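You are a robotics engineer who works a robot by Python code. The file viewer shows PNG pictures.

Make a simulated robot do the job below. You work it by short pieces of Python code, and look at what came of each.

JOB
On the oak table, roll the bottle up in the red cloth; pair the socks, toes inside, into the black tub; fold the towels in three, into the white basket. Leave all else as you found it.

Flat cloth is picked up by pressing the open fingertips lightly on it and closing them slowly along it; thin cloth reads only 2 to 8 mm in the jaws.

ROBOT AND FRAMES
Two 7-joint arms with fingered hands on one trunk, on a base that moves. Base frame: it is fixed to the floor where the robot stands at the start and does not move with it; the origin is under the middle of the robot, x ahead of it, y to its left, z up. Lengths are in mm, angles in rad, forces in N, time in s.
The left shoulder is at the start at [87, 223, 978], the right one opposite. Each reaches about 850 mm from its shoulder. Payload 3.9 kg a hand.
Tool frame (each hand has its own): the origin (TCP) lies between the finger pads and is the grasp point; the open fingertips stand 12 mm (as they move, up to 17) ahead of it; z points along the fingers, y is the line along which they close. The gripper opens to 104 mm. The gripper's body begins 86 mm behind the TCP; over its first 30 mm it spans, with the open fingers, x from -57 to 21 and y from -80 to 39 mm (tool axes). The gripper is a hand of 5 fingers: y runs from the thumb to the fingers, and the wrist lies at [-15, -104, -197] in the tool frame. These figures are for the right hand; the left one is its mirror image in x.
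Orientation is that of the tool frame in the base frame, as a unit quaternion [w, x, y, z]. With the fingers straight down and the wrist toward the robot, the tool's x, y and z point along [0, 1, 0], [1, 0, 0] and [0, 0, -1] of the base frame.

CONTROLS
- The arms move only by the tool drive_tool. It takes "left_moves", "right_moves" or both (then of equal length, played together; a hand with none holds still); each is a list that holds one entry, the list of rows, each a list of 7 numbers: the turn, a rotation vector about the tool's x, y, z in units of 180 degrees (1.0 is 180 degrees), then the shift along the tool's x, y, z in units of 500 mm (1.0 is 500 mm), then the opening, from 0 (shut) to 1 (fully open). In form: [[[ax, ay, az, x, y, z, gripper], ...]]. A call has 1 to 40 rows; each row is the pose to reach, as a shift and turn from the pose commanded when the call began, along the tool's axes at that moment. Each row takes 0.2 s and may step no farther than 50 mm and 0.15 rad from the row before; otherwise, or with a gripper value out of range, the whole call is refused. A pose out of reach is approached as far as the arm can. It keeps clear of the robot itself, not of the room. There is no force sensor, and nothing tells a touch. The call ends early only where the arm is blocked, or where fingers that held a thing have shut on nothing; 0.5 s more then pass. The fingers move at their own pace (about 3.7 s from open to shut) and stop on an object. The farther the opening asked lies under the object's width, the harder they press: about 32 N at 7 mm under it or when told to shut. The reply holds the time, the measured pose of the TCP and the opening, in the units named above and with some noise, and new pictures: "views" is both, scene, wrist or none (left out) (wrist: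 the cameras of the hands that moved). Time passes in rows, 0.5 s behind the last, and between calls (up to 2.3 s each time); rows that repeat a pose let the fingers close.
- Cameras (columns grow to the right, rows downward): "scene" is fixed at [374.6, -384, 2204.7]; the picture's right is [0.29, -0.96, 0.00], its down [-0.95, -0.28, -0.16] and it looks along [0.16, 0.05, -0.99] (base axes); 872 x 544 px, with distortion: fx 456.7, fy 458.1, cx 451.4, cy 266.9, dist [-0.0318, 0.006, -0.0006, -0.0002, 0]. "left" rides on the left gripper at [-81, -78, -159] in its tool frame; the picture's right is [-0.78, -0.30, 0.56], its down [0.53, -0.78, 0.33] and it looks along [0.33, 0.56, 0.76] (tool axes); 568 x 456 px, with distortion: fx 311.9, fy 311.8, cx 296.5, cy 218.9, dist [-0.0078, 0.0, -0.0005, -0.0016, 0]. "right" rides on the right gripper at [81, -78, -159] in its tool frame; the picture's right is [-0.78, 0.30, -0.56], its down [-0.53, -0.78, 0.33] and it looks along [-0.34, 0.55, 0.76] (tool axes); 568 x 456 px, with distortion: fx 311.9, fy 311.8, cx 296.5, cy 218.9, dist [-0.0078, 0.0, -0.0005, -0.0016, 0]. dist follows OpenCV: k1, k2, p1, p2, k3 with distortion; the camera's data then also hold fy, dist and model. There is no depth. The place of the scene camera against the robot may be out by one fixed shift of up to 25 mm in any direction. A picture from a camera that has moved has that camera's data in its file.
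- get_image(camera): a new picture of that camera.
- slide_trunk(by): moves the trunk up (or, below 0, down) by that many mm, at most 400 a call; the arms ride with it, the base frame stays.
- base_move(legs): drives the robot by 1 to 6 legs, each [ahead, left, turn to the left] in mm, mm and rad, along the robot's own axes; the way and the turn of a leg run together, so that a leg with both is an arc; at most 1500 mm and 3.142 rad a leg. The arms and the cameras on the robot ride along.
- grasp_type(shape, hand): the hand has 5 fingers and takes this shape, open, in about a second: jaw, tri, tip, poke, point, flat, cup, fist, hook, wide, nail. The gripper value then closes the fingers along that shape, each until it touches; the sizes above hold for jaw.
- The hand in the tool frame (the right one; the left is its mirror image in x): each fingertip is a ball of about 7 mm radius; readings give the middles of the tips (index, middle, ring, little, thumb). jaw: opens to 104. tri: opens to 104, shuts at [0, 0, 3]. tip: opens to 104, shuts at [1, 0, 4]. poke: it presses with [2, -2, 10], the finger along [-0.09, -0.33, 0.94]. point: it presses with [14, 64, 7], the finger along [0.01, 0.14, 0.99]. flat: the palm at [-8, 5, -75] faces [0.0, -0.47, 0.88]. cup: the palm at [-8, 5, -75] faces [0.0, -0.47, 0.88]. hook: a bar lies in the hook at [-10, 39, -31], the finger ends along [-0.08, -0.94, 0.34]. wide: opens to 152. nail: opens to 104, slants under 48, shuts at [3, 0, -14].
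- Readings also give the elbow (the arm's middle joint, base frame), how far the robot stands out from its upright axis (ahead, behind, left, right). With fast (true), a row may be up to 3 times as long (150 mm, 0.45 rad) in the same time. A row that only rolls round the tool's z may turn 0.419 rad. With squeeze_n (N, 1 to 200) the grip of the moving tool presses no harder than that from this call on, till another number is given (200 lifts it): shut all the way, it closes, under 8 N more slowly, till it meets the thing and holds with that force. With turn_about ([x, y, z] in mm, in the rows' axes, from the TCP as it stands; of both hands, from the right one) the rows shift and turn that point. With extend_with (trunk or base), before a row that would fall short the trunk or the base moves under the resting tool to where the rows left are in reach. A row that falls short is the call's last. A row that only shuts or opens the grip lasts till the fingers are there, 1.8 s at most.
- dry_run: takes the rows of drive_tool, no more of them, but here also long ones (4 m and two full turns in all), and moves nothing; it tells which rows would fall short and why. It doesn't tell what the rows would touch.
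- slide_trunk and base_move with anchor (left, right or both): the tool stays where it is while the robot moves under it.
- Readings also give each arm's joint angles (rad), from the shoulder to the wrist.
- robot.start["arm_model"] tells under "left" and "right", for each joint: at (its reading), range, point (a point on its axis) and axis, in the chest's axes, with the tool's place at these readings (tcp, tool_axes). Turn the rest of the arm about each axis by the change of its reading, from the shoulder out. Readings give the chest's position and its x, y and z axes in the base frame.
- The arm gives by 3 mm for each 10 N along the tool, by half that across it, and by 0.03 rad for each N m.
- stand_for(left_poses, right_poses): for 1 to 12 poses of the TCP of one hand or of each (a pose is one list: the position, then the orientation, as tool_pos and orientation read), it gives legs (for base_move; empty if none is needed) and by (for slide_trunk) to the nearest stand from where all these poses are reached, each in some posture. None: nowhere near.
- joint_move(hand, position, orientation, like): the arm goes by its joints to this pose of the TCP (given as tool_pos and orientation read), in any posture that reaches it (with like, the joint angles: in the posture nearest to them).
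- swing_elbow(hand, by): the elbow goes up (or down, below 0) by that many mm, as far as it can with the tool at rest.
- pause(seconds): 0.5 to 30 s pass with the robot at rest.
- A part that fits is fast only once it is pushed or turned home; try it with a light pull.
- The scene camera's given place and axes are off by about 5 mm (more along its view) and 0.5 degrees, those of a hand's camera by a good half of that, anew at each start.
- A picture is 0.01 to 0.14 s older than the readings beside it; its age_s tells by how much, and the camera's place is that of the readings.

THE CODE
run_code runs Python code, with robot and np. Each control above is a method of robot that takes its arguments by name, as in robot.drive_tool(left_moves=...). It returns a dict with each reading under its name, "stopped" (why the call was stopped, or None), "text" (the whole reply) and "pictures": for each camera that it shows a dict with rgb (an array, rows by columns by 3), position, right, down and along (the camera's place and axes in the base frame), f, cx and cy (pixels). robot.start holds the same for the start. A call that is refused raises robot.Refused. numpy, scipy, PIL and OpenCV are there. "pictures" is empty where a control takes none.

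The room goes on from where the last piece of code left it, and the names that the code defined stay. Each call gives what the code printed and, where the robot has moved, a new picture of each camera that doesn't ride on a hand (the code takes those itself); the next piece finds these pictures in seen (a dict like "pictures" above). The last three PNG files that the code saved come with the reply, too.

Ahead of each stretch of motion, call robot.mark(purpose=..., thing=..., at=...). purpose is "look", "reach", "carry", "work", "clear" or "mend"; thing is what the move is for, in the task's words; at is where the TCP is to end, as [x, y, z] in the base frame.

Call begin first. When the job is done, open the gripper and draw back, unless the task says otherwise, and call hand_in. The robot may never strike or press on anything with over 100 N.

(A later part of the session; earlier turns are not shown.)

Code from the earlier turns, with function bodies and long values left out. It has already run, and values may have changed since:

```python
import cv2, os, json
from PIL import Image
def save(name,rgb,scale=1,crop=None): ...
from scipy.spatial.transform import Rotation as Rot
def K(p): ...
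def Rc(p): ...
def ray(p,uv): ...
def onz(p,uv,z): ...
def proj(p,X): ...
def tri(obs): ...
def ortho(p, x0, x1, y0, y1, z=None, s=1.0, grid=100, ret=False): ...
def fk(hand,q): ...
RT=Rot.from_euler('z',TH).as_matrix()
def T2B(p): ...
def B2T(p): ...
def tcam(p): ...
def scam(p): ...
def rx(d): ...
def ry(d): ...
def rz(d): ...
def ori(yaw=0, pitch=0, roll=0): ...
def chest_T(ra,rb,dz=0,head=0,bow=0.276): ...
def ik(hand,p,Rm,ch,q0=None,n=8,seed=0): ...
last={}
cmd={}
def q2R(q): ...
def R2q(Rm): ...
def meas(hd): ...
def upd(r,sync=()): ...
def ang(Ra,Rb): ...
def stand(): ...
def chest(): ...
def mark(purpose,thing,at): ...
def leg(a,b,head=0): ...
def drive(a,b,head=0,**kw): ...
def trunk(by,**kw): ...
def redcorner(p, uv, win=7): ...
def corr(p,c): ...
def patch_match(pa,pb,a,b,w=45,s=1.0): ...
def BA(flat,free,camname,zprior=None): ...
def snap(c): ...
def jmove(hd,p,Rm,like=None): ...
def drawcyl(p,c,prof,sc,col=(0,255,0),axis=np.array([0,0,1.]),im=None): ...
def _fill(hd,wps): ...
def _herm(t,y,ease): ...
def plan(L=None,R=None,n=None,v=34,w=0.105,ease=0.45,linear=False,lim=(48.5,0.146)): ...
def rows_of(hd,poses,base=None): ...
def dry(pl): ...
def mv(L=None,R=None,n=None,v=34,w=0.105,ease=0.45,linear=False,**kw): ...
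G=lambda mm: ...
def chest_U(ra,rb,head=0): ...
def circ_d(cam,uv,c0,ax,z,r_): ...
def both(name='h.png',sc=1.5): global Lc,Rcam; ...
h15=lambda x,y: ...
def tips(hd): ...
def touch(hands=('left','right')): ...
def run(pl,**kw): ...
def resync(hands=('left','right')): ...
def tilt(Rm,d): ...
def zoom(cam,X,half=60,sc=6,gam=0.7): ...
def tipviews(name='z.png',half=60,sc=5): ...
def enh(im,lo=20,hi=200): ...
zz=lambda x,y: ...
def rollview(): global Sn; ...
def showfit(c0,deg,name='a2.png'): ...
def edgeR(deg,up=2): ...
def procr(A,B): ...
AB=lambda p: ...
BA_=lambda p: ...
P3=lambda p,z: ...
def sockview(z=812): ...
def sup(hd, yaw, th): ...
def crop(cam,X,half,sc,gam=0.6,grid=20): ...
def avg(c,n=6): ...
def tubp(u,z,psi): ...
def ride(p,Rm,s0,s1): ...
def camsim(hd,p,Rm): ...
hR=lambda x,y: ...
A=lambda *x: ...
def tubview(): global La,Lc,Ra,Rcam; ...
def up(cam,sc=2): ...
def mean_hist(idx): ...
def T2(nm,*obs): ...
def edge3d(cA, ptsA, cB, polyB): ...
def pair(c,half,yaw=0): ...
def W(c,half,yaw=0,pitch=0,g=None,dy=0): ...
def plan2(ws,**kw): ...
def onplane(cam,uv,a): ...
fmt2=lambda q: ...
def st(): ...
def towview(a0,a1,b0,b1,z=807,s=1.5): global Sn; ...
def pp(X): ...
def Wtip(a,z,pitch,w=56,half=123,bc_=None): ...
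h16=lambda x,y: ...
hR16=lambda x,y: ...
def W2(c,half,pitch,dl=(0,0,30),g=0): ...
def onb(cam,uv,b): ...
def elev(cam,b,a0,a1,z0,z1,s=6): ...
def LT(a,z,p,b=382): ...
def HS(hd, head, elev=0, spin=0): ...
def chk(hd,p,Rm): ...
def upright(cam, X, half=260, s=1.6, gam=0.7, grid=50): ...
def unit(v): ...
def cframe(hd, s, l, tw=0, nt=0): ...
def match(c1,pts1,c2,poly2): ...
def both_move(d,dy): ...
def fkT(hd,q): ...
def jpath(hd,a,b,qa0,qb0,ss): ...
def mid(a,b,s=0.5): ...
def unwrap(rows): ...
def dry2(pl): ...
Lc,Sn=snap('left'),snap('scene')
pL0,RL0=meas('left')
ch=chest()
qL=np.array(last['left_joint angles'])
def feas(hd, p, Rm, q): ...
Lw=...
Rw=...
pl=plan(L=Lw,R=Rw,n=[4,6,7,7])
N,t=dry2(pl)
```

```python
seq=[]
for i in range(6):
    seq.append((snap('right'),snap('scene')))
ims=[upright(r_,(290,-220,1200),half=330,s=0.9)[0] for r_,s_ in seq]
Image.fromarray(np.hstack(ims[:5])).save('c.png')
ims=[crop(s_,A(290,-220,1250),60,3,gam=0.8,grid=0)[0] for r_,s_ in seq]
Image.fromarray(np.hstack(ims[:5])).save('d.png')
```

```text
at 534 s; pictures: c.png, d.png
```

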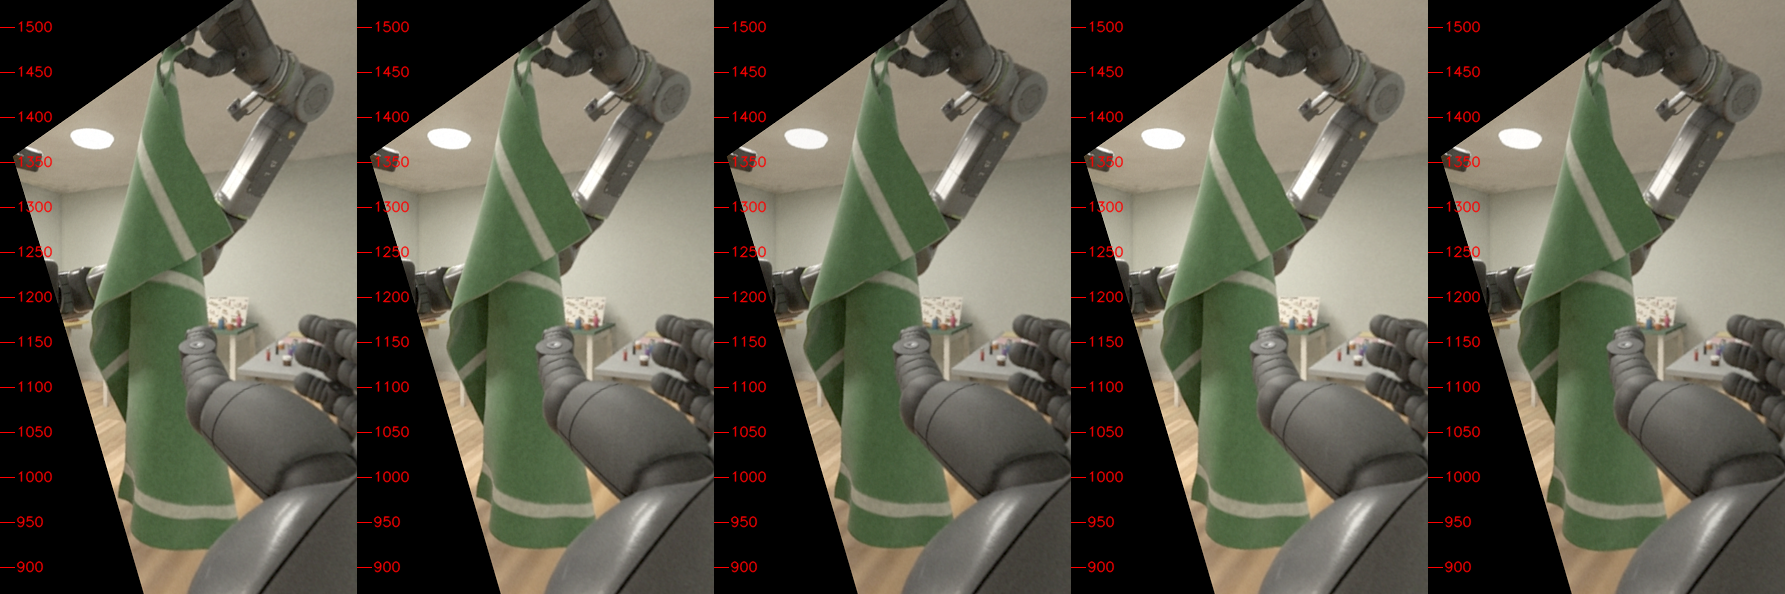

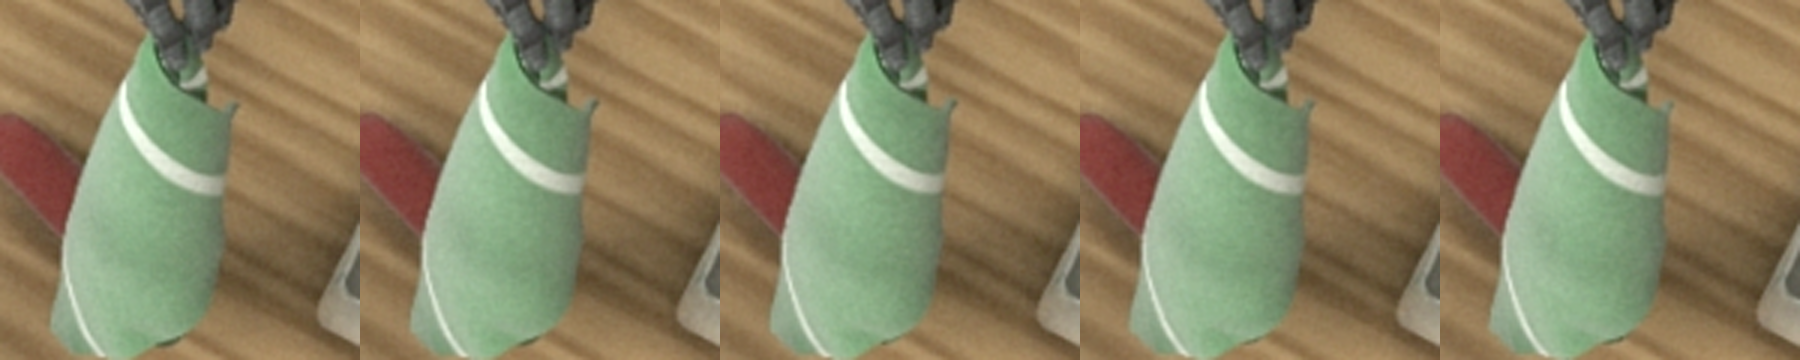

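```python
Rcam,Sn,Lc=snap('right'),snap('scene'),snap('left')
a1,f1=crop(Rcam,A(320,-240,1300),90,5,gam=0.65,grid=10);a2,f2=crop(Sn,A(300,-230,1280),36,12.5,gam=0.8,grid=5)
Image.fromarray(np.hstack([a1,a2])).save('c.png');print(Rcam['position'],Sn['position'])
```

```text
[ 465.8 -584.9 1213.6] [ -54.5 -303.1 2198.7]
at 534 s; pictures: c.png
```

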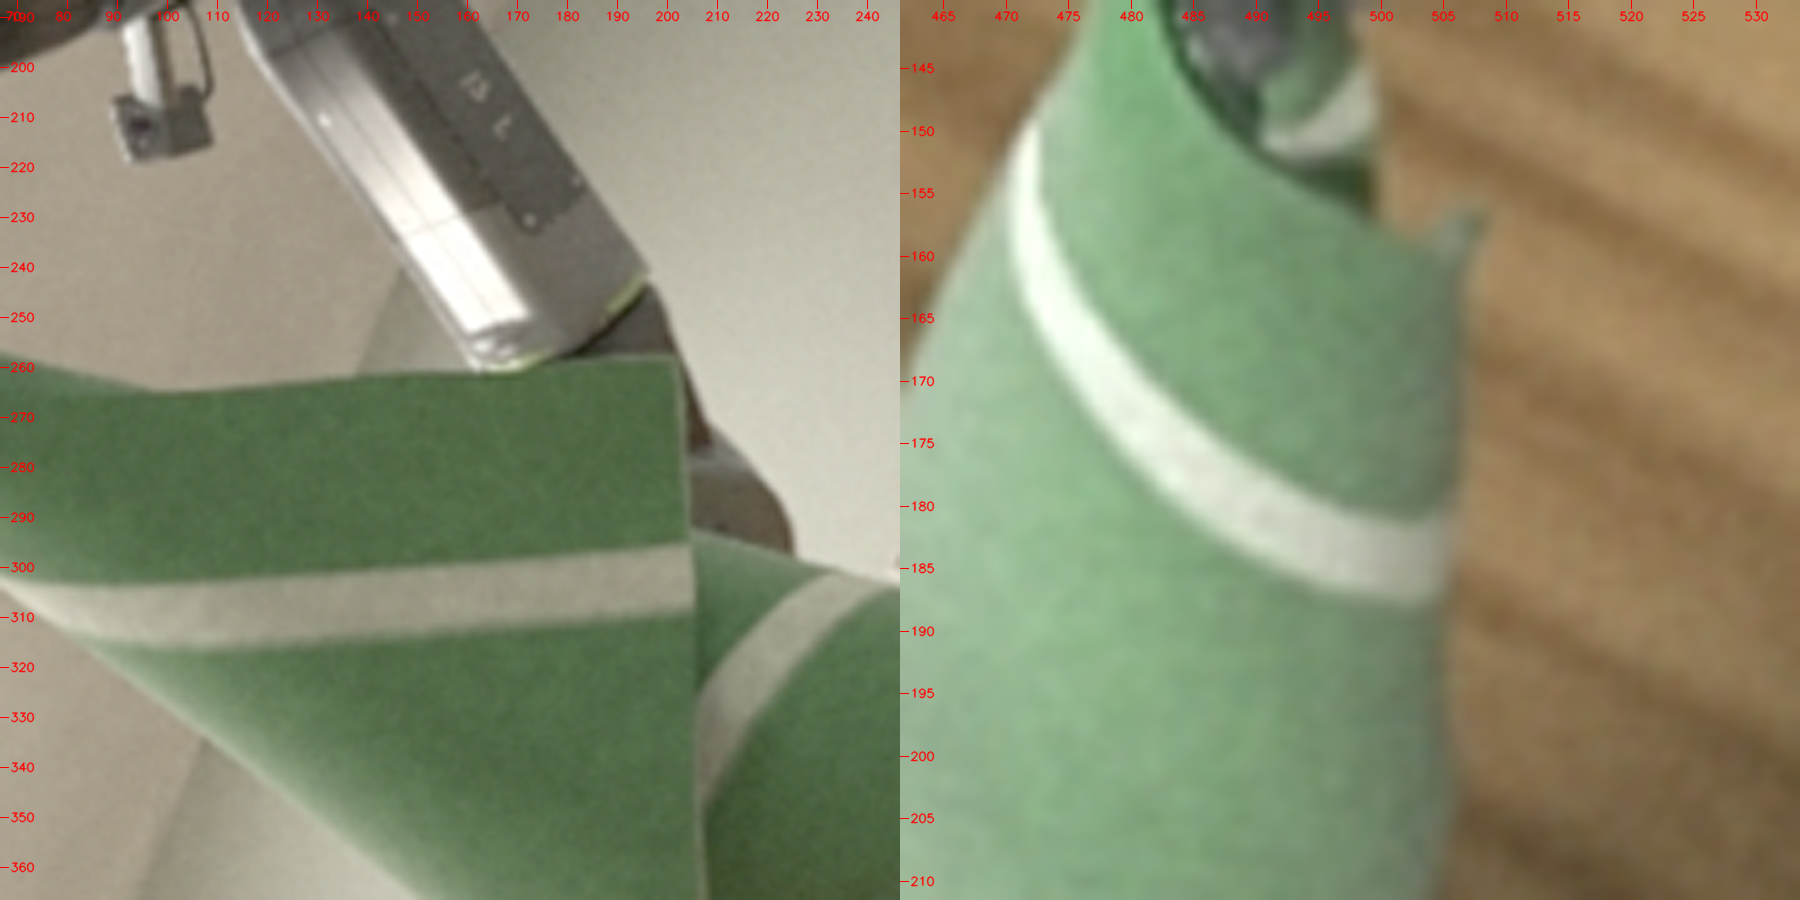

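```python
tip2=T2('corner',(Rcam,(202,258)),(Sn,(507.8,156.3)))
s1=T2('stripe1',(Rcam,(205,295)),(Sn,(506.2,180.5)))
s2=T2('stripe2',(Rcam,(205.5,309)),(Sn,(505.7,187.2)))
print('short');SE=match(Rcam,[(180,259),(160,261),(140,262),(100,265)],Sn,[(507,156),(503,159.5),(498,157),(490,152),(484,145)])
print('stripe');SB=match(Rcam,[(180,297),(150,300),(110,304)],Sn,[(506,180.5),(500,181),(492,179),(484,173),(477,165),(473,157)])
print('hand check',proj(Sn,meas('left')[0]),proj(Rcam,meas('left')[0]))
l_m=unit(s1-tip2);s_m=unit(SE[2]-tip2);print(l_m,s_m,unit(np.cross(l_m,s_m)),np.linalg.norm(s1-tip2),np.linalg.norm(tip2-meas('left')[0]))
```

```text
corner [ 355.5 -225.  1266.3] [0.2, 0.2]
stripe1 [ 318.8 -243.4 1243. ] [4.6, 4.6]
stripe2 [ 306.8 -248.9 1236.1] [4.4, 4.4]
short
(180, 259) [506. 157.] [ 343.9 -224.5 1288.9] [0.0, 0.0]
(160, 261) [506. 157.] [ 332.9 -225.3 1308.6] [0.0, 0.0]
(140, 262) [495. 155.] [ 315.9 -208.  1334.4] [0.0, 0.0]
(100, 265) [500. 158.] [ 299.9 -221.9 1370.1] [0.0, 0.0]
stripe
(180, 297) [487. 175.] [ 293.2 -205.5 1274.9] [0.1, 0.1]
(150, 300) [490. 177.] [ 280.8 -216.4 1304.1] [0.1, 0.1]
(110, 304) [500. 181.] [ 271.5 -240.6 1336.5] [0.0, 0.0]
hand check [[489.5 137.7]] [[  8.5 242.4]]
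[-0.8 -0.4 -0.5] [-0.5  0.2  0.8] [-0.2  0.9 -0.4] 47.18947793563795 236.03954640775015
at 534 s; pictures: none, as the robot has not moved
```

```python
ch=chest();qL=np.array(last['left_joint angles']);qR=np.array(last['right_joint angles'])
l_m=unit((-0.78,-0.39,-0.49));s_m=unit((-0.52,0.0,0.86));s_m=unit(s_m-l_m*(s_m@l_m))
P=tip2+20*l_m+20*s_m;print(P,s_m)
for tw in (-55,-40,-25,-10):
    for nt in (0,-20,20):
        Rm=cframe('right',s_m,l_m,tw,nt)
        a=feas('right',P,Rm,qR);b=ik('right',P,Rm,ch,q0=[1.9,0.7,-1.3,1.1,1.5,-1.3,0.0],n=1)
        print(tw,nt,'z',np.round(Rm[:,2],2),'y',np.round(Rm[:,1],2),'ang',round(np.degrees(ang(Rm,cmd['right'][1]))),'| cont',round(a['err']),fmt2(a['q']),'| norm',round(b['err']),round(b['mg'],2),fmt2(b['q']),'|',chk('right',P,Rm)[:60])
```

```text
[ 329.3 -233.  1273.5] [-0.5 -0.   0.8]
-55 0 z [-0.  -0.2 -1. ] y [-0.3  0.9 -0.2] ang 126 | cont 0 [ 2.21  0.19 -1.77  0.81 -0.61  1.83  2.06] | norm 0 0.07 [ 2.06  0.19 -1.37  0.81  2.2  -1.94 -0.96] | right hand would fall short: row 1 (row 1: joint 6, 7 at its
-55 -20 z [-0.  -0.2 -1. ] y [-0.6  0.8 -0.2] ang 132 | cont 58 [ 2.18 -0.   -1.88  0.47 -0.5   2.01  1.67] | norm 88 0.0 [ 2.11 -0.   -1.57  0.45  2.37 -2.01 -1.41] | right hand would fall short: row 1 (row 1: joint 3, 6, 7 at 
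-55 20 z [-0.  -0.2 -1. ] y [ 0.   1.  -0.2] ang 121 | cont 0 [ 2.28  0.31 -1.79  1.05 -0.7   1.59  2.41] | norm 0 0.25 [ 2.06  0.31 -1.35  1.05  2.09 -1.76 -0.59] | every row is in reach
-40 0 z [-0.3 -0.3 -0.9] y [-0.3  0.9 -0.2] ang 115 | cont 97 [ 2.11 -0.07 -1.76  0.28 -0.64  2.01  2.05] | norm 116 0.0 [ 2.06 -0.05 -1.36  0.3   2.12 -2.01 -1.04] | right hand would fall short: row 1 (row 1: joint 6, 7 at its
-40 -20 z [-0.3 -0.3 -0.9] y [-0.6  0.8 -0.1] ang 120 | cont 207 [ 2.07 -0.18 -1.89  0.09 -0.42  2.01  1.77] | norm 126 0.02 [ 2.03  0.06 -1.45  0.57  2.37 -1.99 -1.14] | right hand would fall short: row 1 (row 1: joint 3, 6, 7 at 
-40 20 z [-0.3 -0.3 -0.9] y [-0.   0.9 -0.3] ang 112 | cont 0 [ 2.22  0.12 -1.86  0.69 -0.59  1.87  2.41] | norm 0 0.03 [ 2.07  0.13 -1.41  0.7   2.17 -1.98 -0.61] | right hand would fall short: row 1 (row 1: joint 6 at its en
-25 0 z [-0.5 -0.3 -0.8] y [-0.3  0.9 -0.2] ang 105 | cont 139 [ 2.11  0.05 -1.85  0.53 -0.39  1.89  2.3 ] | norm 138 0.04 [ 1.99  0.06 -1.38  0.53  2.32 -1.97 -0.72] | right hand would fall short: row 1 (row 1: joint 3, 6, 7 at 
-25 -20 z [-0.5 -0.3 -0.8] y [-0.6  0.8  0. ] ang 109 | cont 256 [ 2.01 -0.17 -1.84  0.09 -0.28  2.01  2.04] | norm 220 0.08 [ 1.93  0.06 -1.27  0.53  2.39 -1.92 -0.86] | right hand would fall short: row 1 (row 1: joint 3, 7 at its
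-25 20 z [-0.5 -0.3 -0.8] y [-0.   0.9 -0.4] ang 103 | cont 114 [ 2.09 -0.12 -1.84  0.19 -0.61  2.01  2.41] | norm 73 0.0 [ 2.05  0.05 -1.44  0.53  2.17 -2.01 -0.55] | right hand would fall short: row 1 (row 1: joint 6, 7 at its
-10 0 z [-0.7 -0.4 -0.6] y [-0.3  0.9 -0.2] ang 95 | cont 209 [ 2.04  0.06 -1.85  0.53 -0.24  1.85  2.53] | norm 210 0.09 [ 1.9   0.07 -1.25  0.53  2.38 -1.92 -0.43] | right hand would fall short: row 1 (row 1: joint 3, 7 at its
-10 -20 z [-0.7 -0.4 -0.6] y [-0.5  0.8  0.1] ang 97 | cont 304 [ 1.92 -0.17 -1.75  0.03 -0.15  2.01  2.37] | norm 268 0.11 [ 1.8   0.06 -1.07  0.53  2.45 -1.9  -0.5 ] | right hand would fall short: row 1 (row 1: joint 3, 7 at its
-10 20 z [-0.7 -0.4 -0.6] y [-0.1  0.9 -0.5] ang 96 | cont 151 [ 2.12  0.04 -1.95  0.56 -0.34  1.87  2.68] | norm 154 0.06 [ 1.99  0.06 -1.41  0.53  2.3  -1.95 -0.33] | right hand would fall short: row 1 (row 1: joint 3, 7 at its
at 534 s; pictures: scene
```

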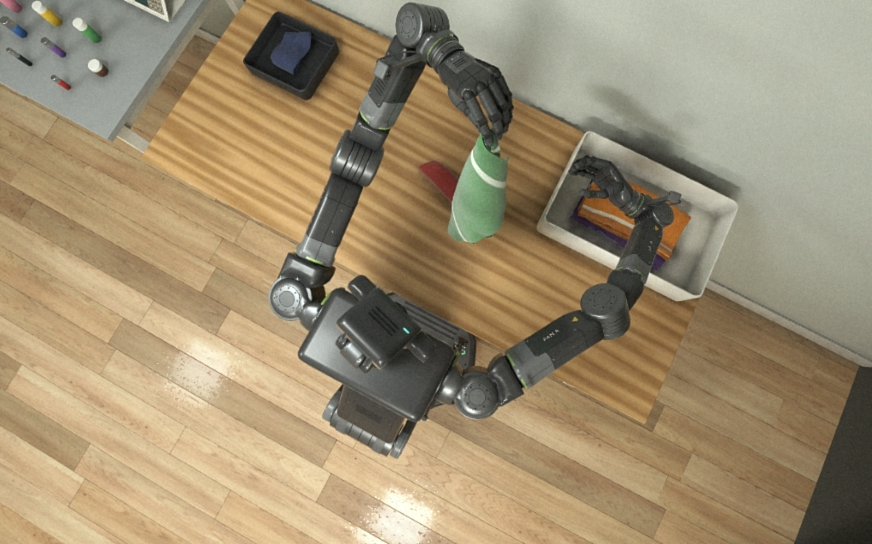

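```python
pL0=cmd['left'][0].copy();Lnew=(A(205,-195,1430),ori(-122,58),0);print(chk('left',Lnew[0],Lnew[1]))
d=Lnew[0]-pL0;P=tip2+d+20*l_m+20*s_m;print(P)
qn=[1.9,0.7,-1.3,1.1,1.5,-1.3,0.0];opts={}
for tw in (-45,-30,-15):
    for nt,op in ((0,0),(15,0),(0,20),(15,20),(15,35)):
        Rm=cframe('right',s_m,l_m,tw,nt)@rx(-op)
        b=ik('right',P,Rm,ch,q0=qn,n=1);b2=ik('right',P-60*Rm[:,2],Rm,ch,q0=b['q'],n=1);opts[(tw,nt,op)]=(Rm,b,b2)
        print(tw,nt,op,'z',np.round(Rm[:,2],2),'y',np.round(Rm[:,1],2),round(b['err']),round(b['mg'],2),fmt2(b['q']),'| pre',round(b2['err']),round(b2['mg'],2),'cam',np.round(P+Rm@A(81,-78,-159)))
```

```text
every row is in reach
[ 259.3 -228.  1218.5]
-45 0 0 z [-0.2 -0.3 -0.9] y [-0.3  0.9 -0.2] 0 0.17 [ 1.94  0.34 -1.35  1.25  2.3  -1.84 -0.64] | pre 0 0.05 cam [ 238. -279. 1405.]
-45 15 0 z [-0.2 -0.3 -0.9] y [-0.1  1.  -0.3] 0 0.27 [ 1.97  0.4  -1.35  1.36  2.21 -1.73 -0.4 ] | pre 0 0.16 cam [ 214. -262. 1405.]
-45 0 20 z [-0.3  0.1 -1. ] y [-0.2  1.   0.1] 0 0.27 [ 1.69  0.45 -1.03  1.33  2.28 -1.73 -0.56] | pre 0 0.16 cam [ 249. -335. 1381.]
-45 15 20 z [-0.2  0.1 -1. ] y [-0.   1.   0.1] 0 0.42 [ 1.71  0.54 -1.04  1.51  2.15 -1.58 -0.34] | pre 0 0.32 cam [ 212. -320. 1383.]
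-45 15 35 z [-0.2  0.3 -0.9] y [0.  0.9 0.3] 0 0.52 [ 1.46  0.58 -0.77  1.62  2.1  -1.48 -0.32] | pre 0 0.42 cam [ 208. -357. 1355.]
-30 0 0 z [-0.4 -0.3 -0.8] y [-0.3  0.9 -0.2] 0 0.01 [ 1.9   0.24 -1.38  1.03  2.4  -2.   -0.56] | pre 88 0.0 cam [ 282. -263. 1409.]
-30 15 0 z [-0.4 -0.3 -0.8] y [-0.1  0.9 -0.3] 0 0.11 [ 1.94  0.29 -1.4   1.14  2.32 -1.89 -0.35] | pre 15 0.0 cam [ 259. -245. 1413.]
-30 0 20 z [-0.5  0.  -0.9] y [-0.2  1.   0.1] 0 0.17 [ 1.67  0.37 -1.05  1.18  2.34 -1.84 -0.41] | pre 0 0.01 cam [ 283. -321. 1388.]
-30 15 20 z [-0.4  0.  -0.9] y [ 0.  1. -0.] 0 0.3 [ 1.73  0.46 -1.09  1.35  2.24 -1.7  -0.23] | pre 0 0.18 cam [ 249. -303. 1398.]
-30 15 35 z [-0.4  0.3 -0.9] y [0.1 1.  0.2] 0 0.44 [ 1.51  0.54 -0.83  1.5   2.16 -1.57 -0.16] | pre 0 0.33 cam [ 237. -342. 1375.]
-15 0 0 z [-0.6 -0.4 -0.7] y [-0.3  0.9 -0.2] 63 0.0 [ 1.9   0.14 -1.53  0.81  2.59 -2.01 -0.51] | pre 231 0.0 cam [ 325. -249. 1400.]
-15 15 0 z [-0.6 -0.4 -0.7] y [-0.1  0.9 -0.4] 17 0.0 [ 1.92  0.2  -1.49  0.93  2.46 -2.01 -0.29] | pre 163 0.0 cam [ 305. -229. 1408.]
-15 0 20 z [-0.7 -0.  -0.7] y [-0.1  1.   0.1] 0 0.07 [ 1.63  0.31 -1.03  1.05  2.4  -1.94 -0.24] | pre 66 0.0 cam [ 320. -308. 1385.]
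-15 15 20 z [-0.6 -0.  -0.8] y [ 0.1  1.  -0.1] 0 0.19 [ 1.72  0.39 -1.12  1.19  2.31 -1.82 -0.09] | pre 0 0.02 cam [ 290. -288. 1401.]
-15 15 35 z [-0.6  0.2 -0.8] y [0.2 1.  0.1] 0 0.36 [ 1.53  0.5  -0.87  1.39  2.21 -1.65  0.01] | pre 0 0.23 cam [ 270. -327. 1386.]
at 534 s; pictures: scene
```

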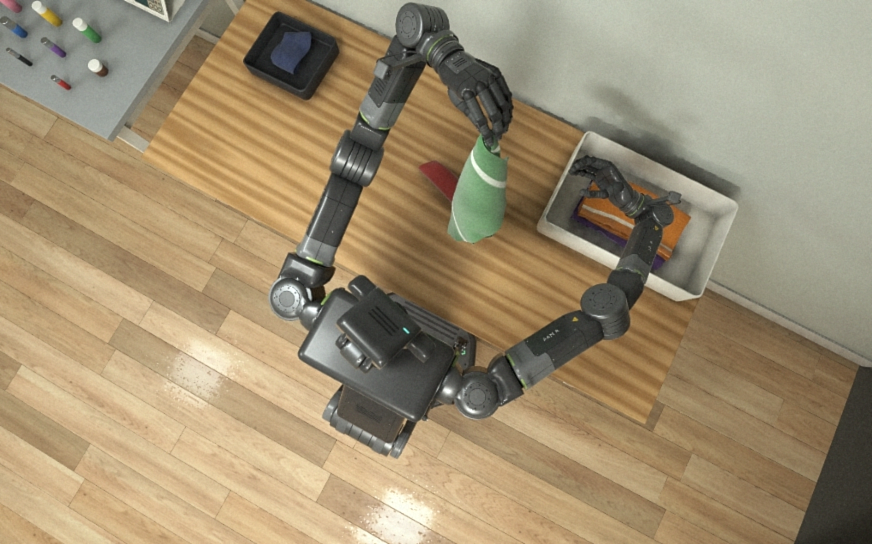

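```python
Rg=cframe('right',s_m,l_m,-27,12)@rx(-20);P=tip2+d+17*l_m+17*s_m
Ppre=P+A(85,-8,25)
b=ik('right',Ppre,Rg,ch,q0=qn,n=1);print(P,Ppre,b['err'],b['mg'],fmt2(b['q']))
for s in np.linspace(0,1,9):
    q=qR+(b['q']-qR)*s;p,R_=fkT('right',q);pts=fk('right',q)[2];print(round(s,2),np.round(p),'cam',np.round(p+R_@A(81,-78,-159)),'wrist',np.round(p+R_@A(-15,-104,-197)),'elb',np.round(ch[1]@pts[3]+ch[0]))
def toB(p,Rm):
    q=Rot.from_matrix(RT@Rm).as_quat();return [float(x) for x in T2B(p)],[float(q[3]),float(q[0]),float(q[1]),float(q[2])]
print(toB(*meas('right')),last['right_tool_pos'] if 'right_tool_pos' in last else [k for k in last if k.startswith('right')])
```

```text
[ 263.2 -226.8 1217.4] [ 348.2 -234.8 1242.4] 2.3469200541332307 0.0 [ 1.86  0.14 -1.14  0.52  2.16 -2.01 -0.61]
0.0 [ 417. -393. 1187.] cam [ 464. -580. 1215.] wrist [ 447. -600. 1112.] elb [ 161. -566. 1204.]
0.12 [ 519. -359. 1240.] cam [ 454. -542. 1255.] wrist [ 467. -557. 1151.] elb [ 170. -548. 1213.]
0.25 [ 611. -360. 1280.] cam [ 463. -486. 1292.] wrist [ 479. -516. 1191.] elb [ 178. -530. 1223.]
0.38 [ 675. -372. 1284.] cam [ 493. -429. 1325.] wrist [ 486. -478. 1231.] elb [ 184. -512. 1232.]
0.5 [ 694. -363. 1249.] cam [ 525. -378. 1345.] wrist [ 487. -443. 1271.] elb [ 189. -494. 1242.]
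0.62 [ 658. -320. 1205.] cam [ 529. -325. 1350.] wrist [ 483. -412. 1309.] elb [ 192. -476. 1252.]
0.75 [ 570. -261. 1184.] cam [ 486. -279. 1359.] wrist [ 476. -384. 1345.] elb [ 194. -458. 1262.]
0.88 [ 454. -224. 1201.] cam [ 412. -269. 1386.] wrist [ 466. -360. 1379.] elb [ 194. -440. 1271.]
1.0 [ 349. -234. 1242.] cam [ 353. -311. 1421.] wrist [ 455. -338. 1409.] elb [ 194. -422. 1281.]
([829.8, -558.2, 1185.5], [0.6897693107418844, -0.30589769432900965, -0.5018321652064146, -0.4228585774548074]) [829.8, -558.2, 1185.5]
at 534 s; pictures: none, as the robot has not moved
```

```python
Rg=cframe('right',s_m,l_m,-30,12)@rx(-24);Ppre=P+A(72,-4,8)
b=ik('right',Ppre,Rg,ch,q0=qn,n=1);print(Ppre,b['err'],b['mg'],fmt2(b['q']))
pl=plan(L=[Lnew],n=[8]);N,t=dry2(pl);print(t)
if 'every' in t and b['err']<1:
    mark('reach','green towel corner',Ppre);run(pl)
    pos,quat=toB(Ppre,Rg)
    try:
        r=robot.joint_move(hand='right',position=pos,orientation=quat,like=[float(x) for x in b['q']]);upd(r,('right',));print(r['stopped'])
    except robot.Refused as e: print('refused',e)
    st();both('h.png',1.6)
```

```text
[ 335.2 -230.8 1225.4] 6.238641377943934e-13 0.1657451451810441 [ 1.76  0.29 -1.08  0.86  2.19 -1.84 -0.5 ]
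every row is in reach
None
left p [ 204.2 -195.1 1430.9] dp [-0.8 -0.1  0.9] dR 0.005 w 0.0 q [ 1.57  0.14 -0.44  1.29  2.41 -1.38 -0.53] elb [ 202.6   89.9 1194. ]
right p [ 335.8 -230.3 1226.2] dp [0. 0. 0.] dR 0.000 w 45.2 q [ 1.81  0.31 -1.19  0.87  2.29 -1.81 -0.53] elb [ 189.6 -478.6 1258. ]
t 542.2 stand [-137.2 -172.3    0. ]
at 542 s; pictures: scene, h.png
```

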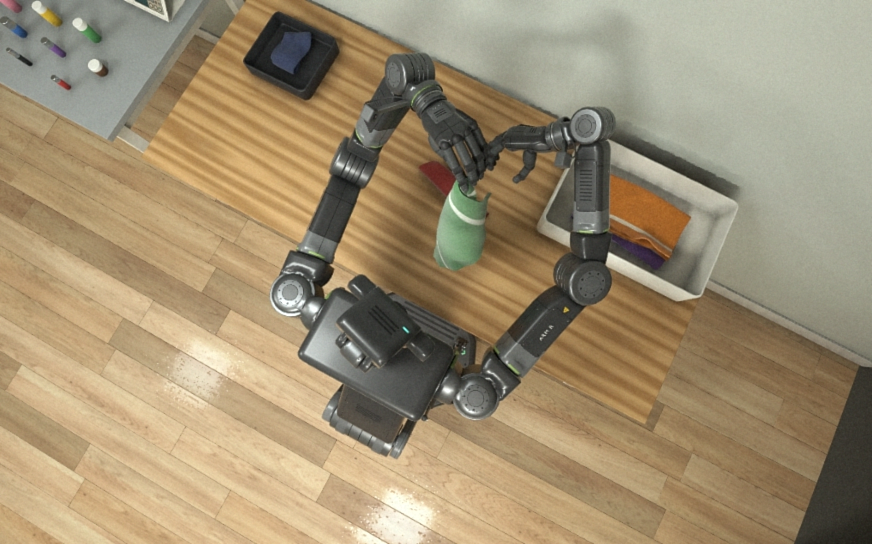

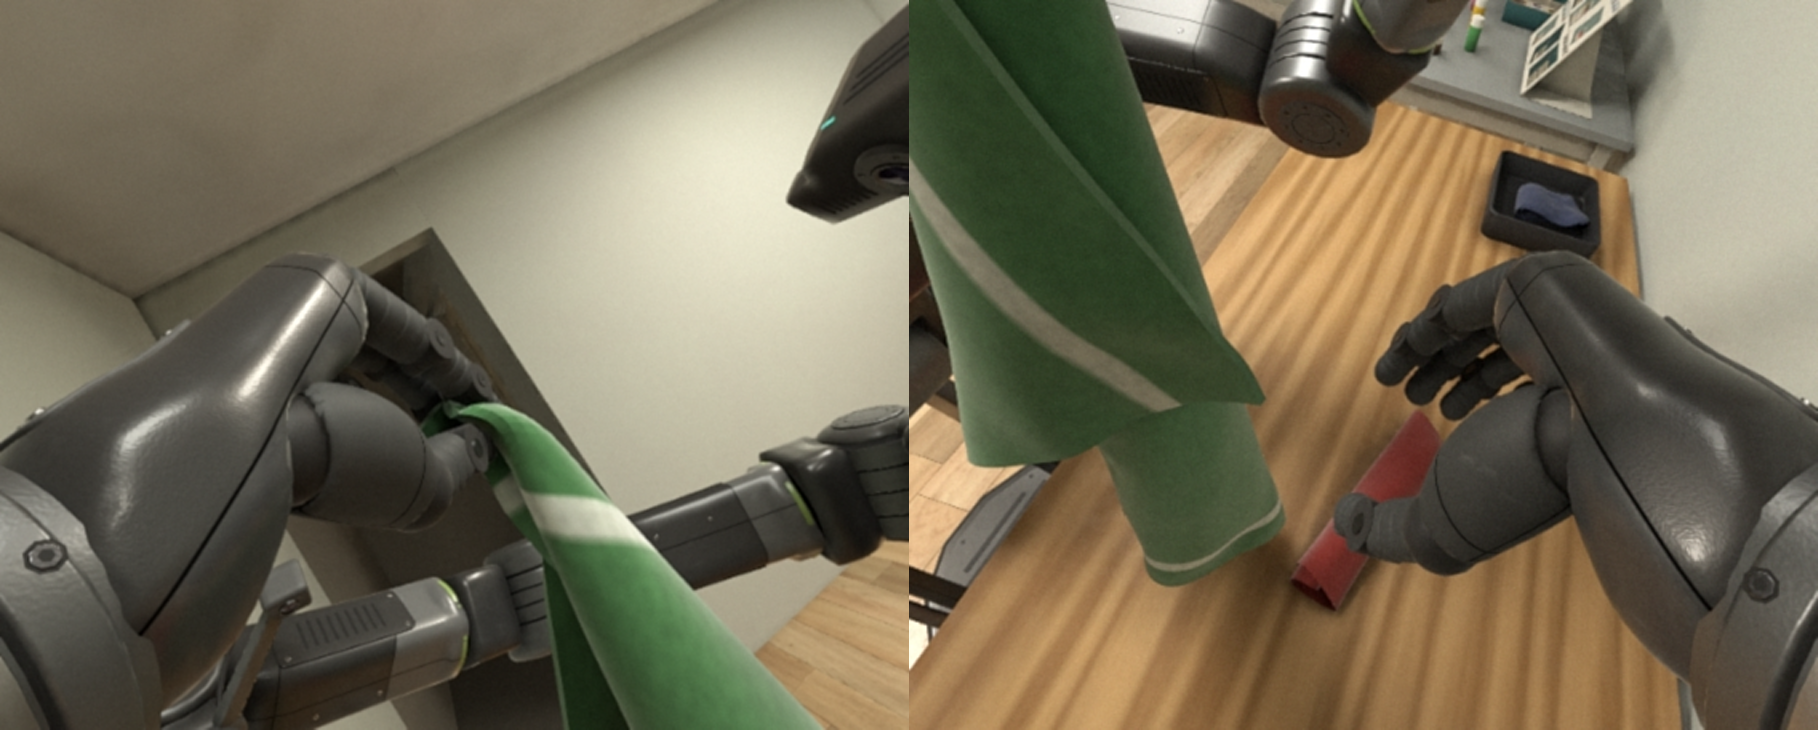

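```python
Rs=[snap('right') for i in range(3)];Sn=snap('scene');Rcam=snap('right')
print([round(np.abs(cv2.GaussianBlur(x['rgb'],(5,5),0).astype(int)-cv2.GaussianBlur(Rcam['rgb'],(5,5),0))[180:280,140:240].mean(),2) for x in Rs])
a1,f1=crop(Rcam,A(270,-222,1215),75,6,gam=0.6,grid=10);a2,f2=crop(Sn,A(250,-225,1220),30,15,gam=0.8,grid=5)
Image.fromarray(np.hstack([a1,a2])).save('c.png');print(Rcam['position'])
```

```text
[np.float64(0.85), np.float64(3.46), np.float64(3.68)]
[ 330.7 -324.9 1400.8]
at 542 s; pictures: c.png
```

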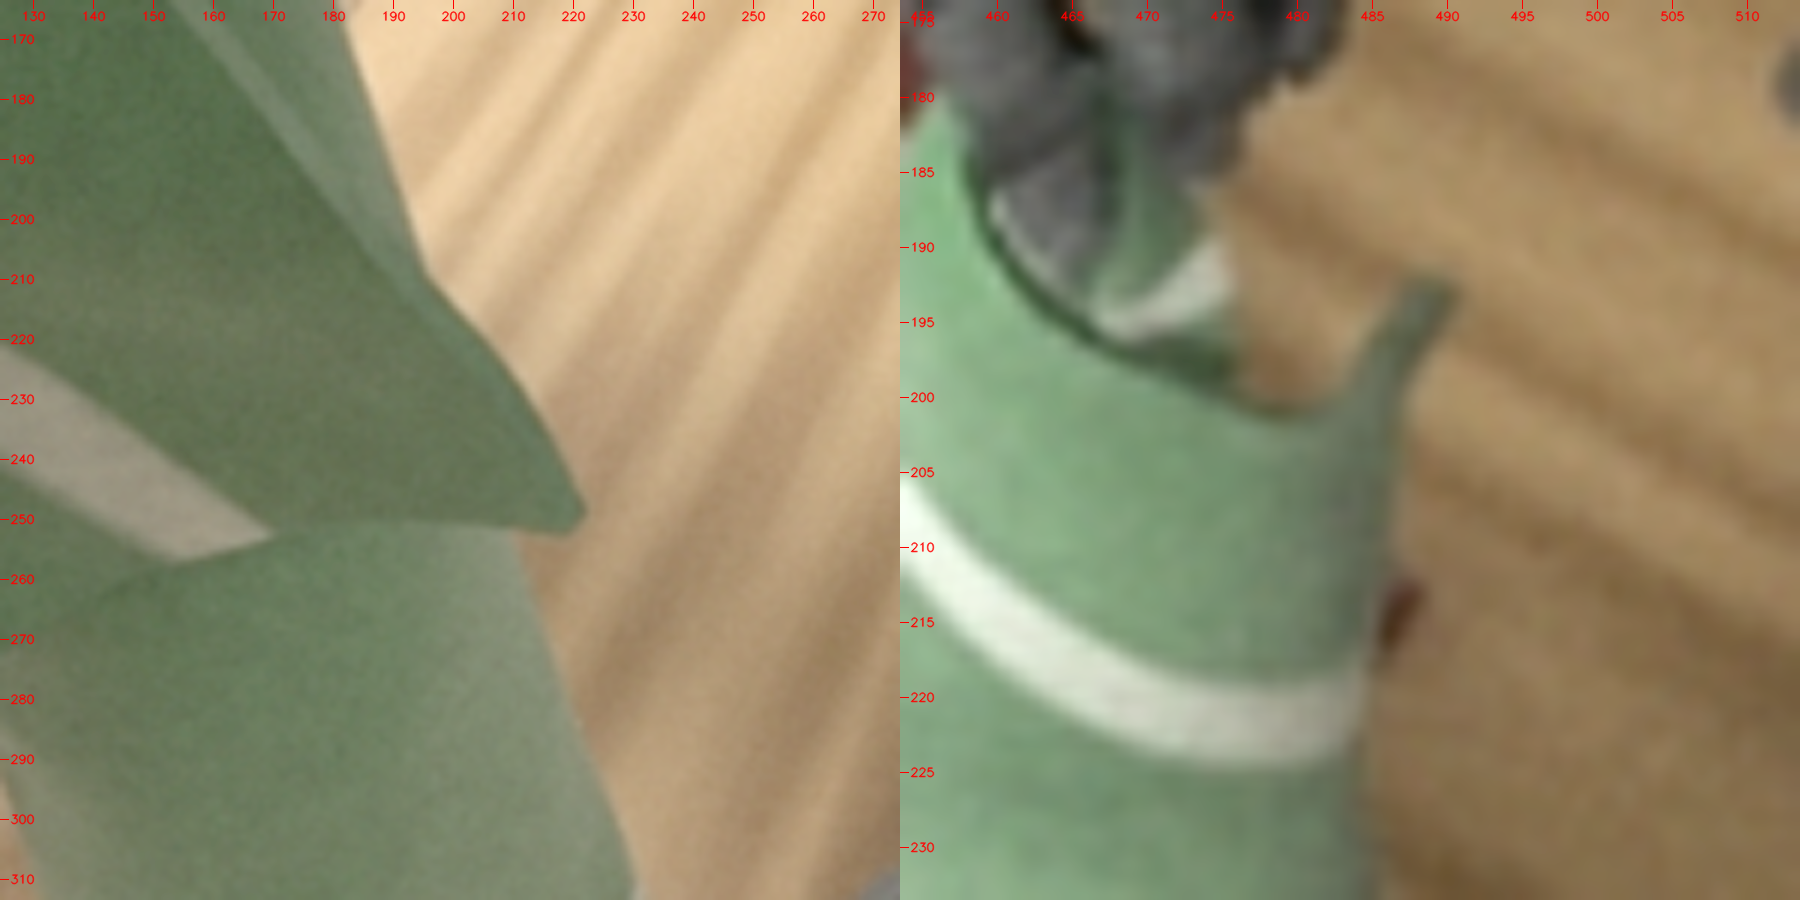

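```python
tip3=T2('corner',(Rcam,(220.5,250.5)),(Sn,(489,192)))
print('short');SE=match(Rcam,[(210,230),(197,212),(180,194),(160,170)],Sn,[(489,192),(486,197),(484.5,201),(483,206)])
print('long');LE=match(Rcam,[(200,251),(185,250),(170,253)],Sn,[(490,193),(487,200),(486,210),(484.5,218),(483,224)])
print('expected',tip2+d)
# bulk silhouette behind the wing
for uv in [(183,170),(195,206),(211,254),(230,310)]:
    o,dd=ray(Rcam,uv);dd=dd/np.linalg.norm(dd);ax=A(208,-195,0);t=((ax-o)[:2]@dd[:2])/(dd[:2]@dd[:2]);print(uv,np.round(o+dd*t))
```

```text
corner [ 284.3 -221.4 1208.4] [0.8, 0.8]
short
(210, 230) [489. 192.] [ 277.3 -222.5 1230.6] [0.1, 0.1]
(197, 212) [489. 192.] [ 270.8 -224.1 1248.1] [0.0, 0.0]
(180, 194) [488. 194.] [ 262.2 -224.9 1261.1] [0.0, 0.0]
(160, 170) [487. 195.] [ 254.  -226.2 1277.4] [0.0, 0.0]
long
(200, 251) [487. 199.] [ 269.9 -224.7 1203.3] [0.0, 0.0]
(185, 250) [487. 203.] [ 260.3 -227.8 1203.6] [0.0, 0.0]
(170, 253) [486. 208.] [ 250.9 -231.7 1200.2] [0.1, 0.1]
expected [ 285.5 -220.  1211.3]
(183, 170) [ 236. -177. 1225.]
(195, 206) [ 241. -175. 1182.]
(211, 254) [ 251. -173. 1102.]
(230, 310) [ 273. -171.  950.]
at 542 s; pictures: none, as the robot has not moved
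```

```python
P=A(265,-226,1217)
pl=plan(R=[(P,Rg,G(42))],n=[5]);N,t=dry2(pl);print(t)
if 'every' in t:
    mark('reach','green towel corner',P);run(pl);st();Rcam,Sn=snap('right'),snap('scene')
    a2,f2=crop(Sn,A(250,-225,1220),45,8,gam=0.8,grid=0)
    Image.fromarray(np.hstack([cv2.resize(up(Rcam,1.6),(897,720)),a2])).save('h.png')
```

```text
every row is in reach
left p [ 204.1 -195.4 1430.8] dp [-0.9 -0.4  0.8] dR 0.005 w 0.0 q [ 1.57  0.14 -0.44  1.29  2.4  -1.38 -0.53] elb [ 202.6   89.9 1195. ]
right p [ 264.2 -226.  1216.1] dp [-0.8  0.  -0.9] dR 0.001 w 41.1 q [ 1.74  0.5  -1.16  1.34  2.33 -1.62 -0.31] elb [ 172.2 -536.8 1238. ]
t 543.6 stand [-137.2 -172.3    0. ]
at 544 s; pictures: scene, h.png
```

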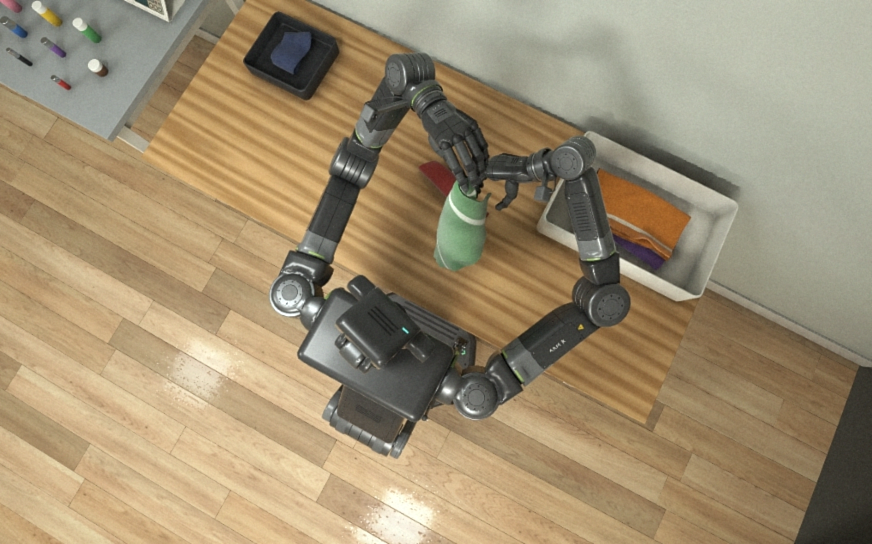

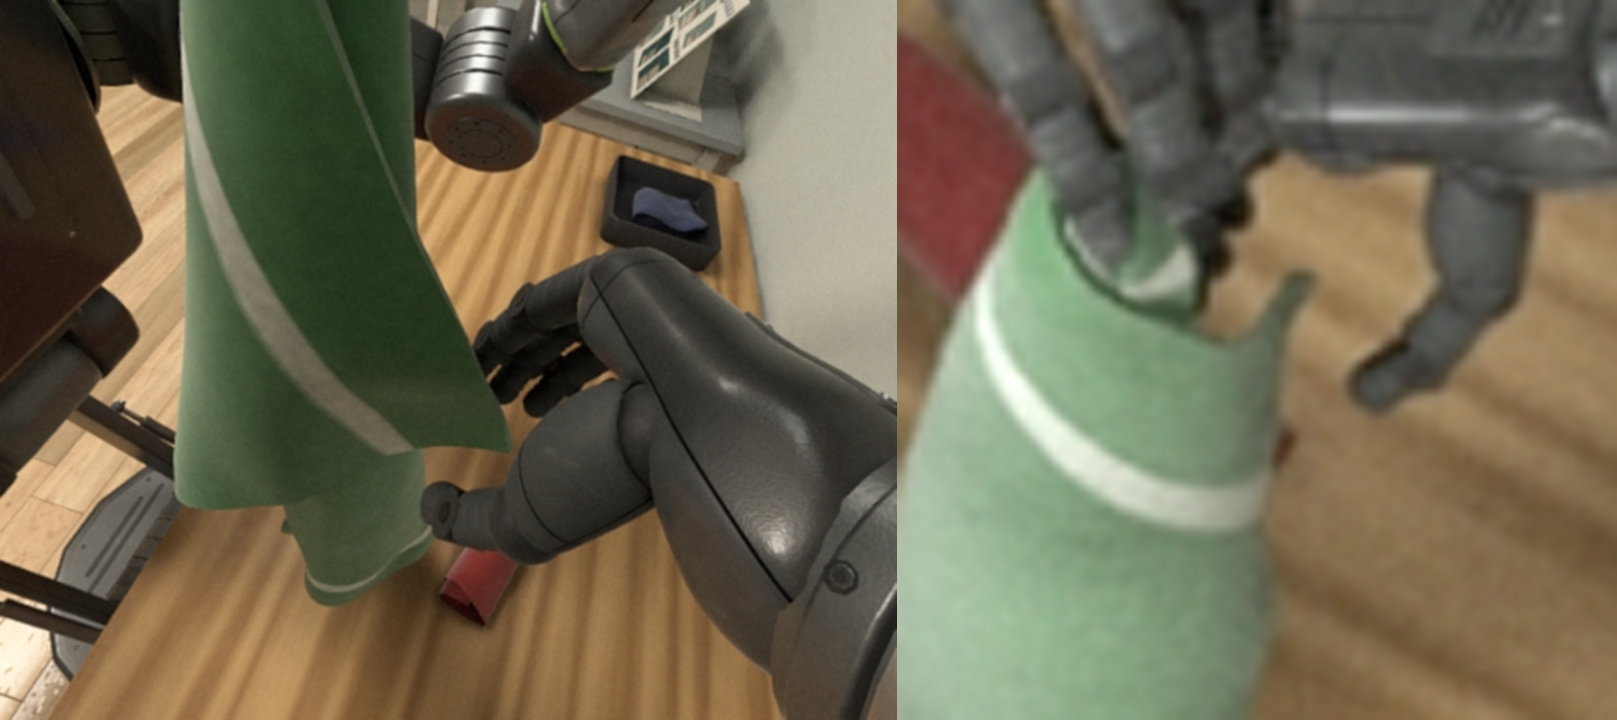

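```python
mv(R=[(None,None,G(8)),(None,None,0)],n=[1,1]);st();both('h.png',1.6)
```

```text
left p [ 204.1 -195.3 1430.8] dp [-0.9 -0.3  0.8] dR 0.005 w 0.0 q [ 1.57  0.14 -0.44  1.29  2.4  -1.38 -0.53] elb [ 202.6   89.9 1195. ]
right p [ 264.5 -225.9 1216.1] dp [-0.5  0.1 -0.9] dR 0.001 w 0.0 q [ 1.74  0.5  -1.16  1.34  2.33 -1.63 -0.31] elb [ 172.2 -536.8 1238. ]
t 546.0 stand [-137.2 -172.3    0. ]
at 546 s; pictures: scene, h.png
```

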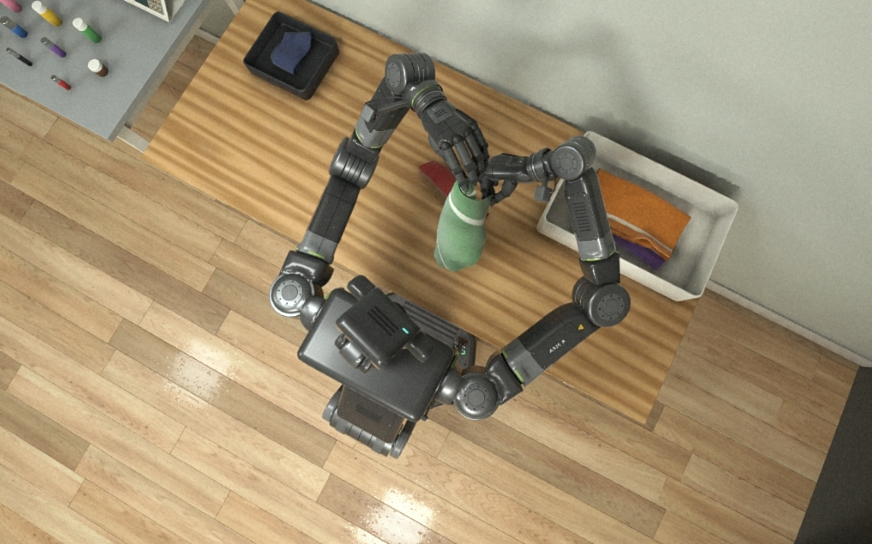

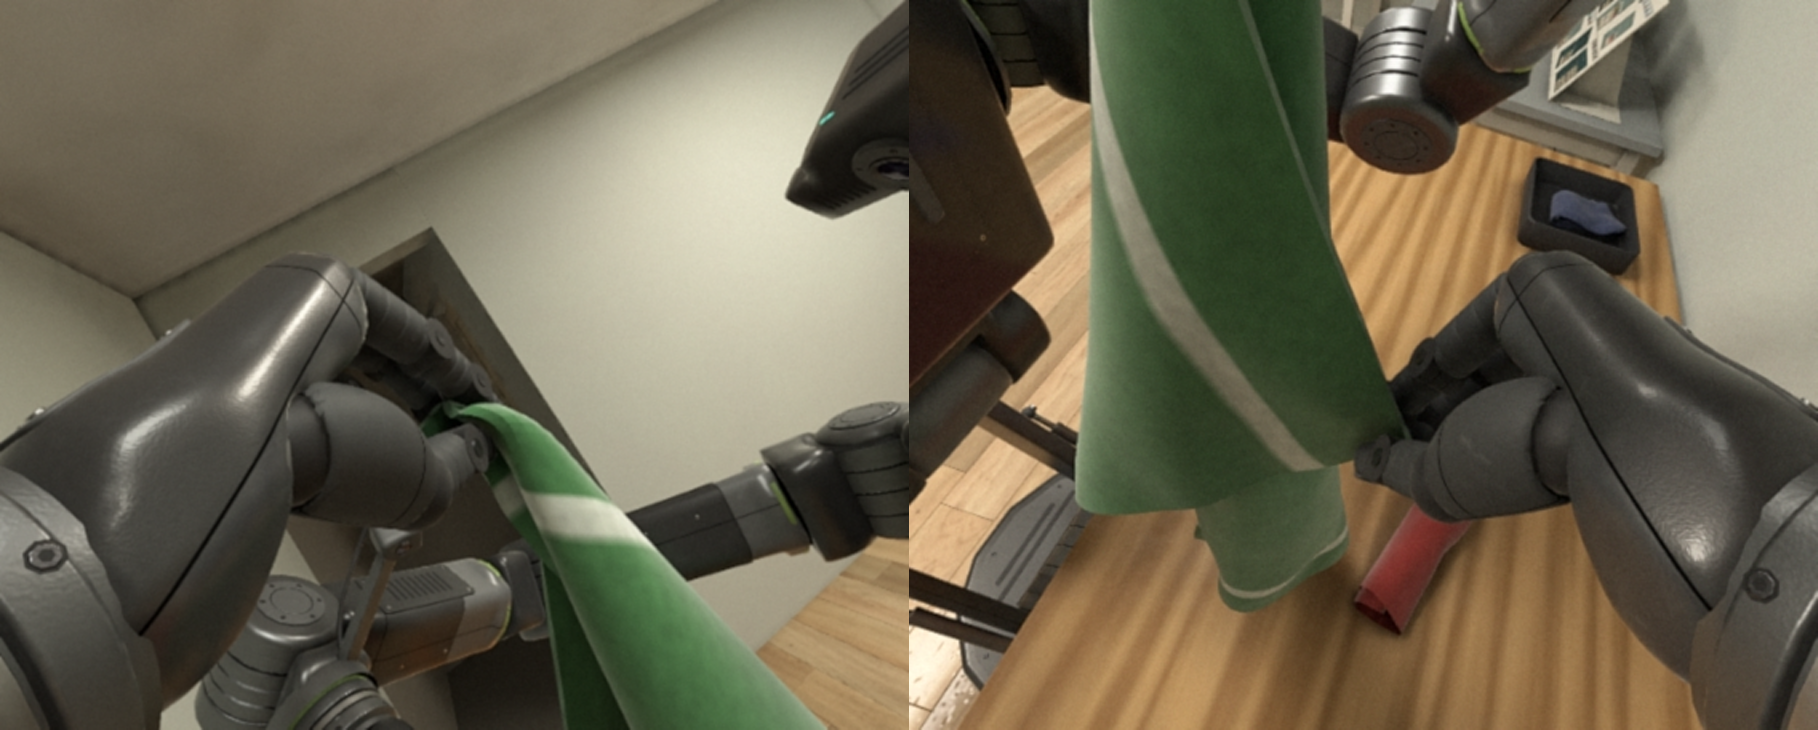

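```python
Rcam,Sn=snap('right'),snap('scene');st()
a1,f1=crop(Rcam,meas('right')[0],55,8,gam=0.5,grid=10);a2,f2=crop(Sn,meas('right')[0],22,20,gam=0.8,grid=5)
Image.fromarray(np.hstack([a1,a2])).save('c.png');print(tips('right'),tips('left'))
```

```text
left p [ 204.1 -195.3 1430.8] dp [-0.9 -0.3  0.8] dR 0.005 w 0.0 q [ 1.57  0.14 -0.44  1.29  2.4  -1.38 -0.53] elb [ 202.6   89.9 1195. ]
right p [ 264.5 -225.9 1216.1] dp [-0.5  0.1 -0.9] dR 0.001 w 0.0 q [ 1.74  0.5  -1.16  1.34  2.33 -1.63 -0.31] elb [ 172.2 -536.8 1238. ]
t 546.0 stand [-137.2 -172.3    0. ]
[[  5.8   3.2   3.7]
 [-13.9   2.8   4.3]
 [-27.7   0.6   0.1]
 [-42.5   2.  -11.9]
 [ -0.8  -9.5   3.7]] [[ -7.3   7.9   3.9]
 [ 10.3   7.1   3.2]
 [ 28.3   1.6   0.6]
 [ 42.9   2.4 -11.5]
 [ -0.8  -1.   -0.8]]
at 547 s; pictures: c.png
```

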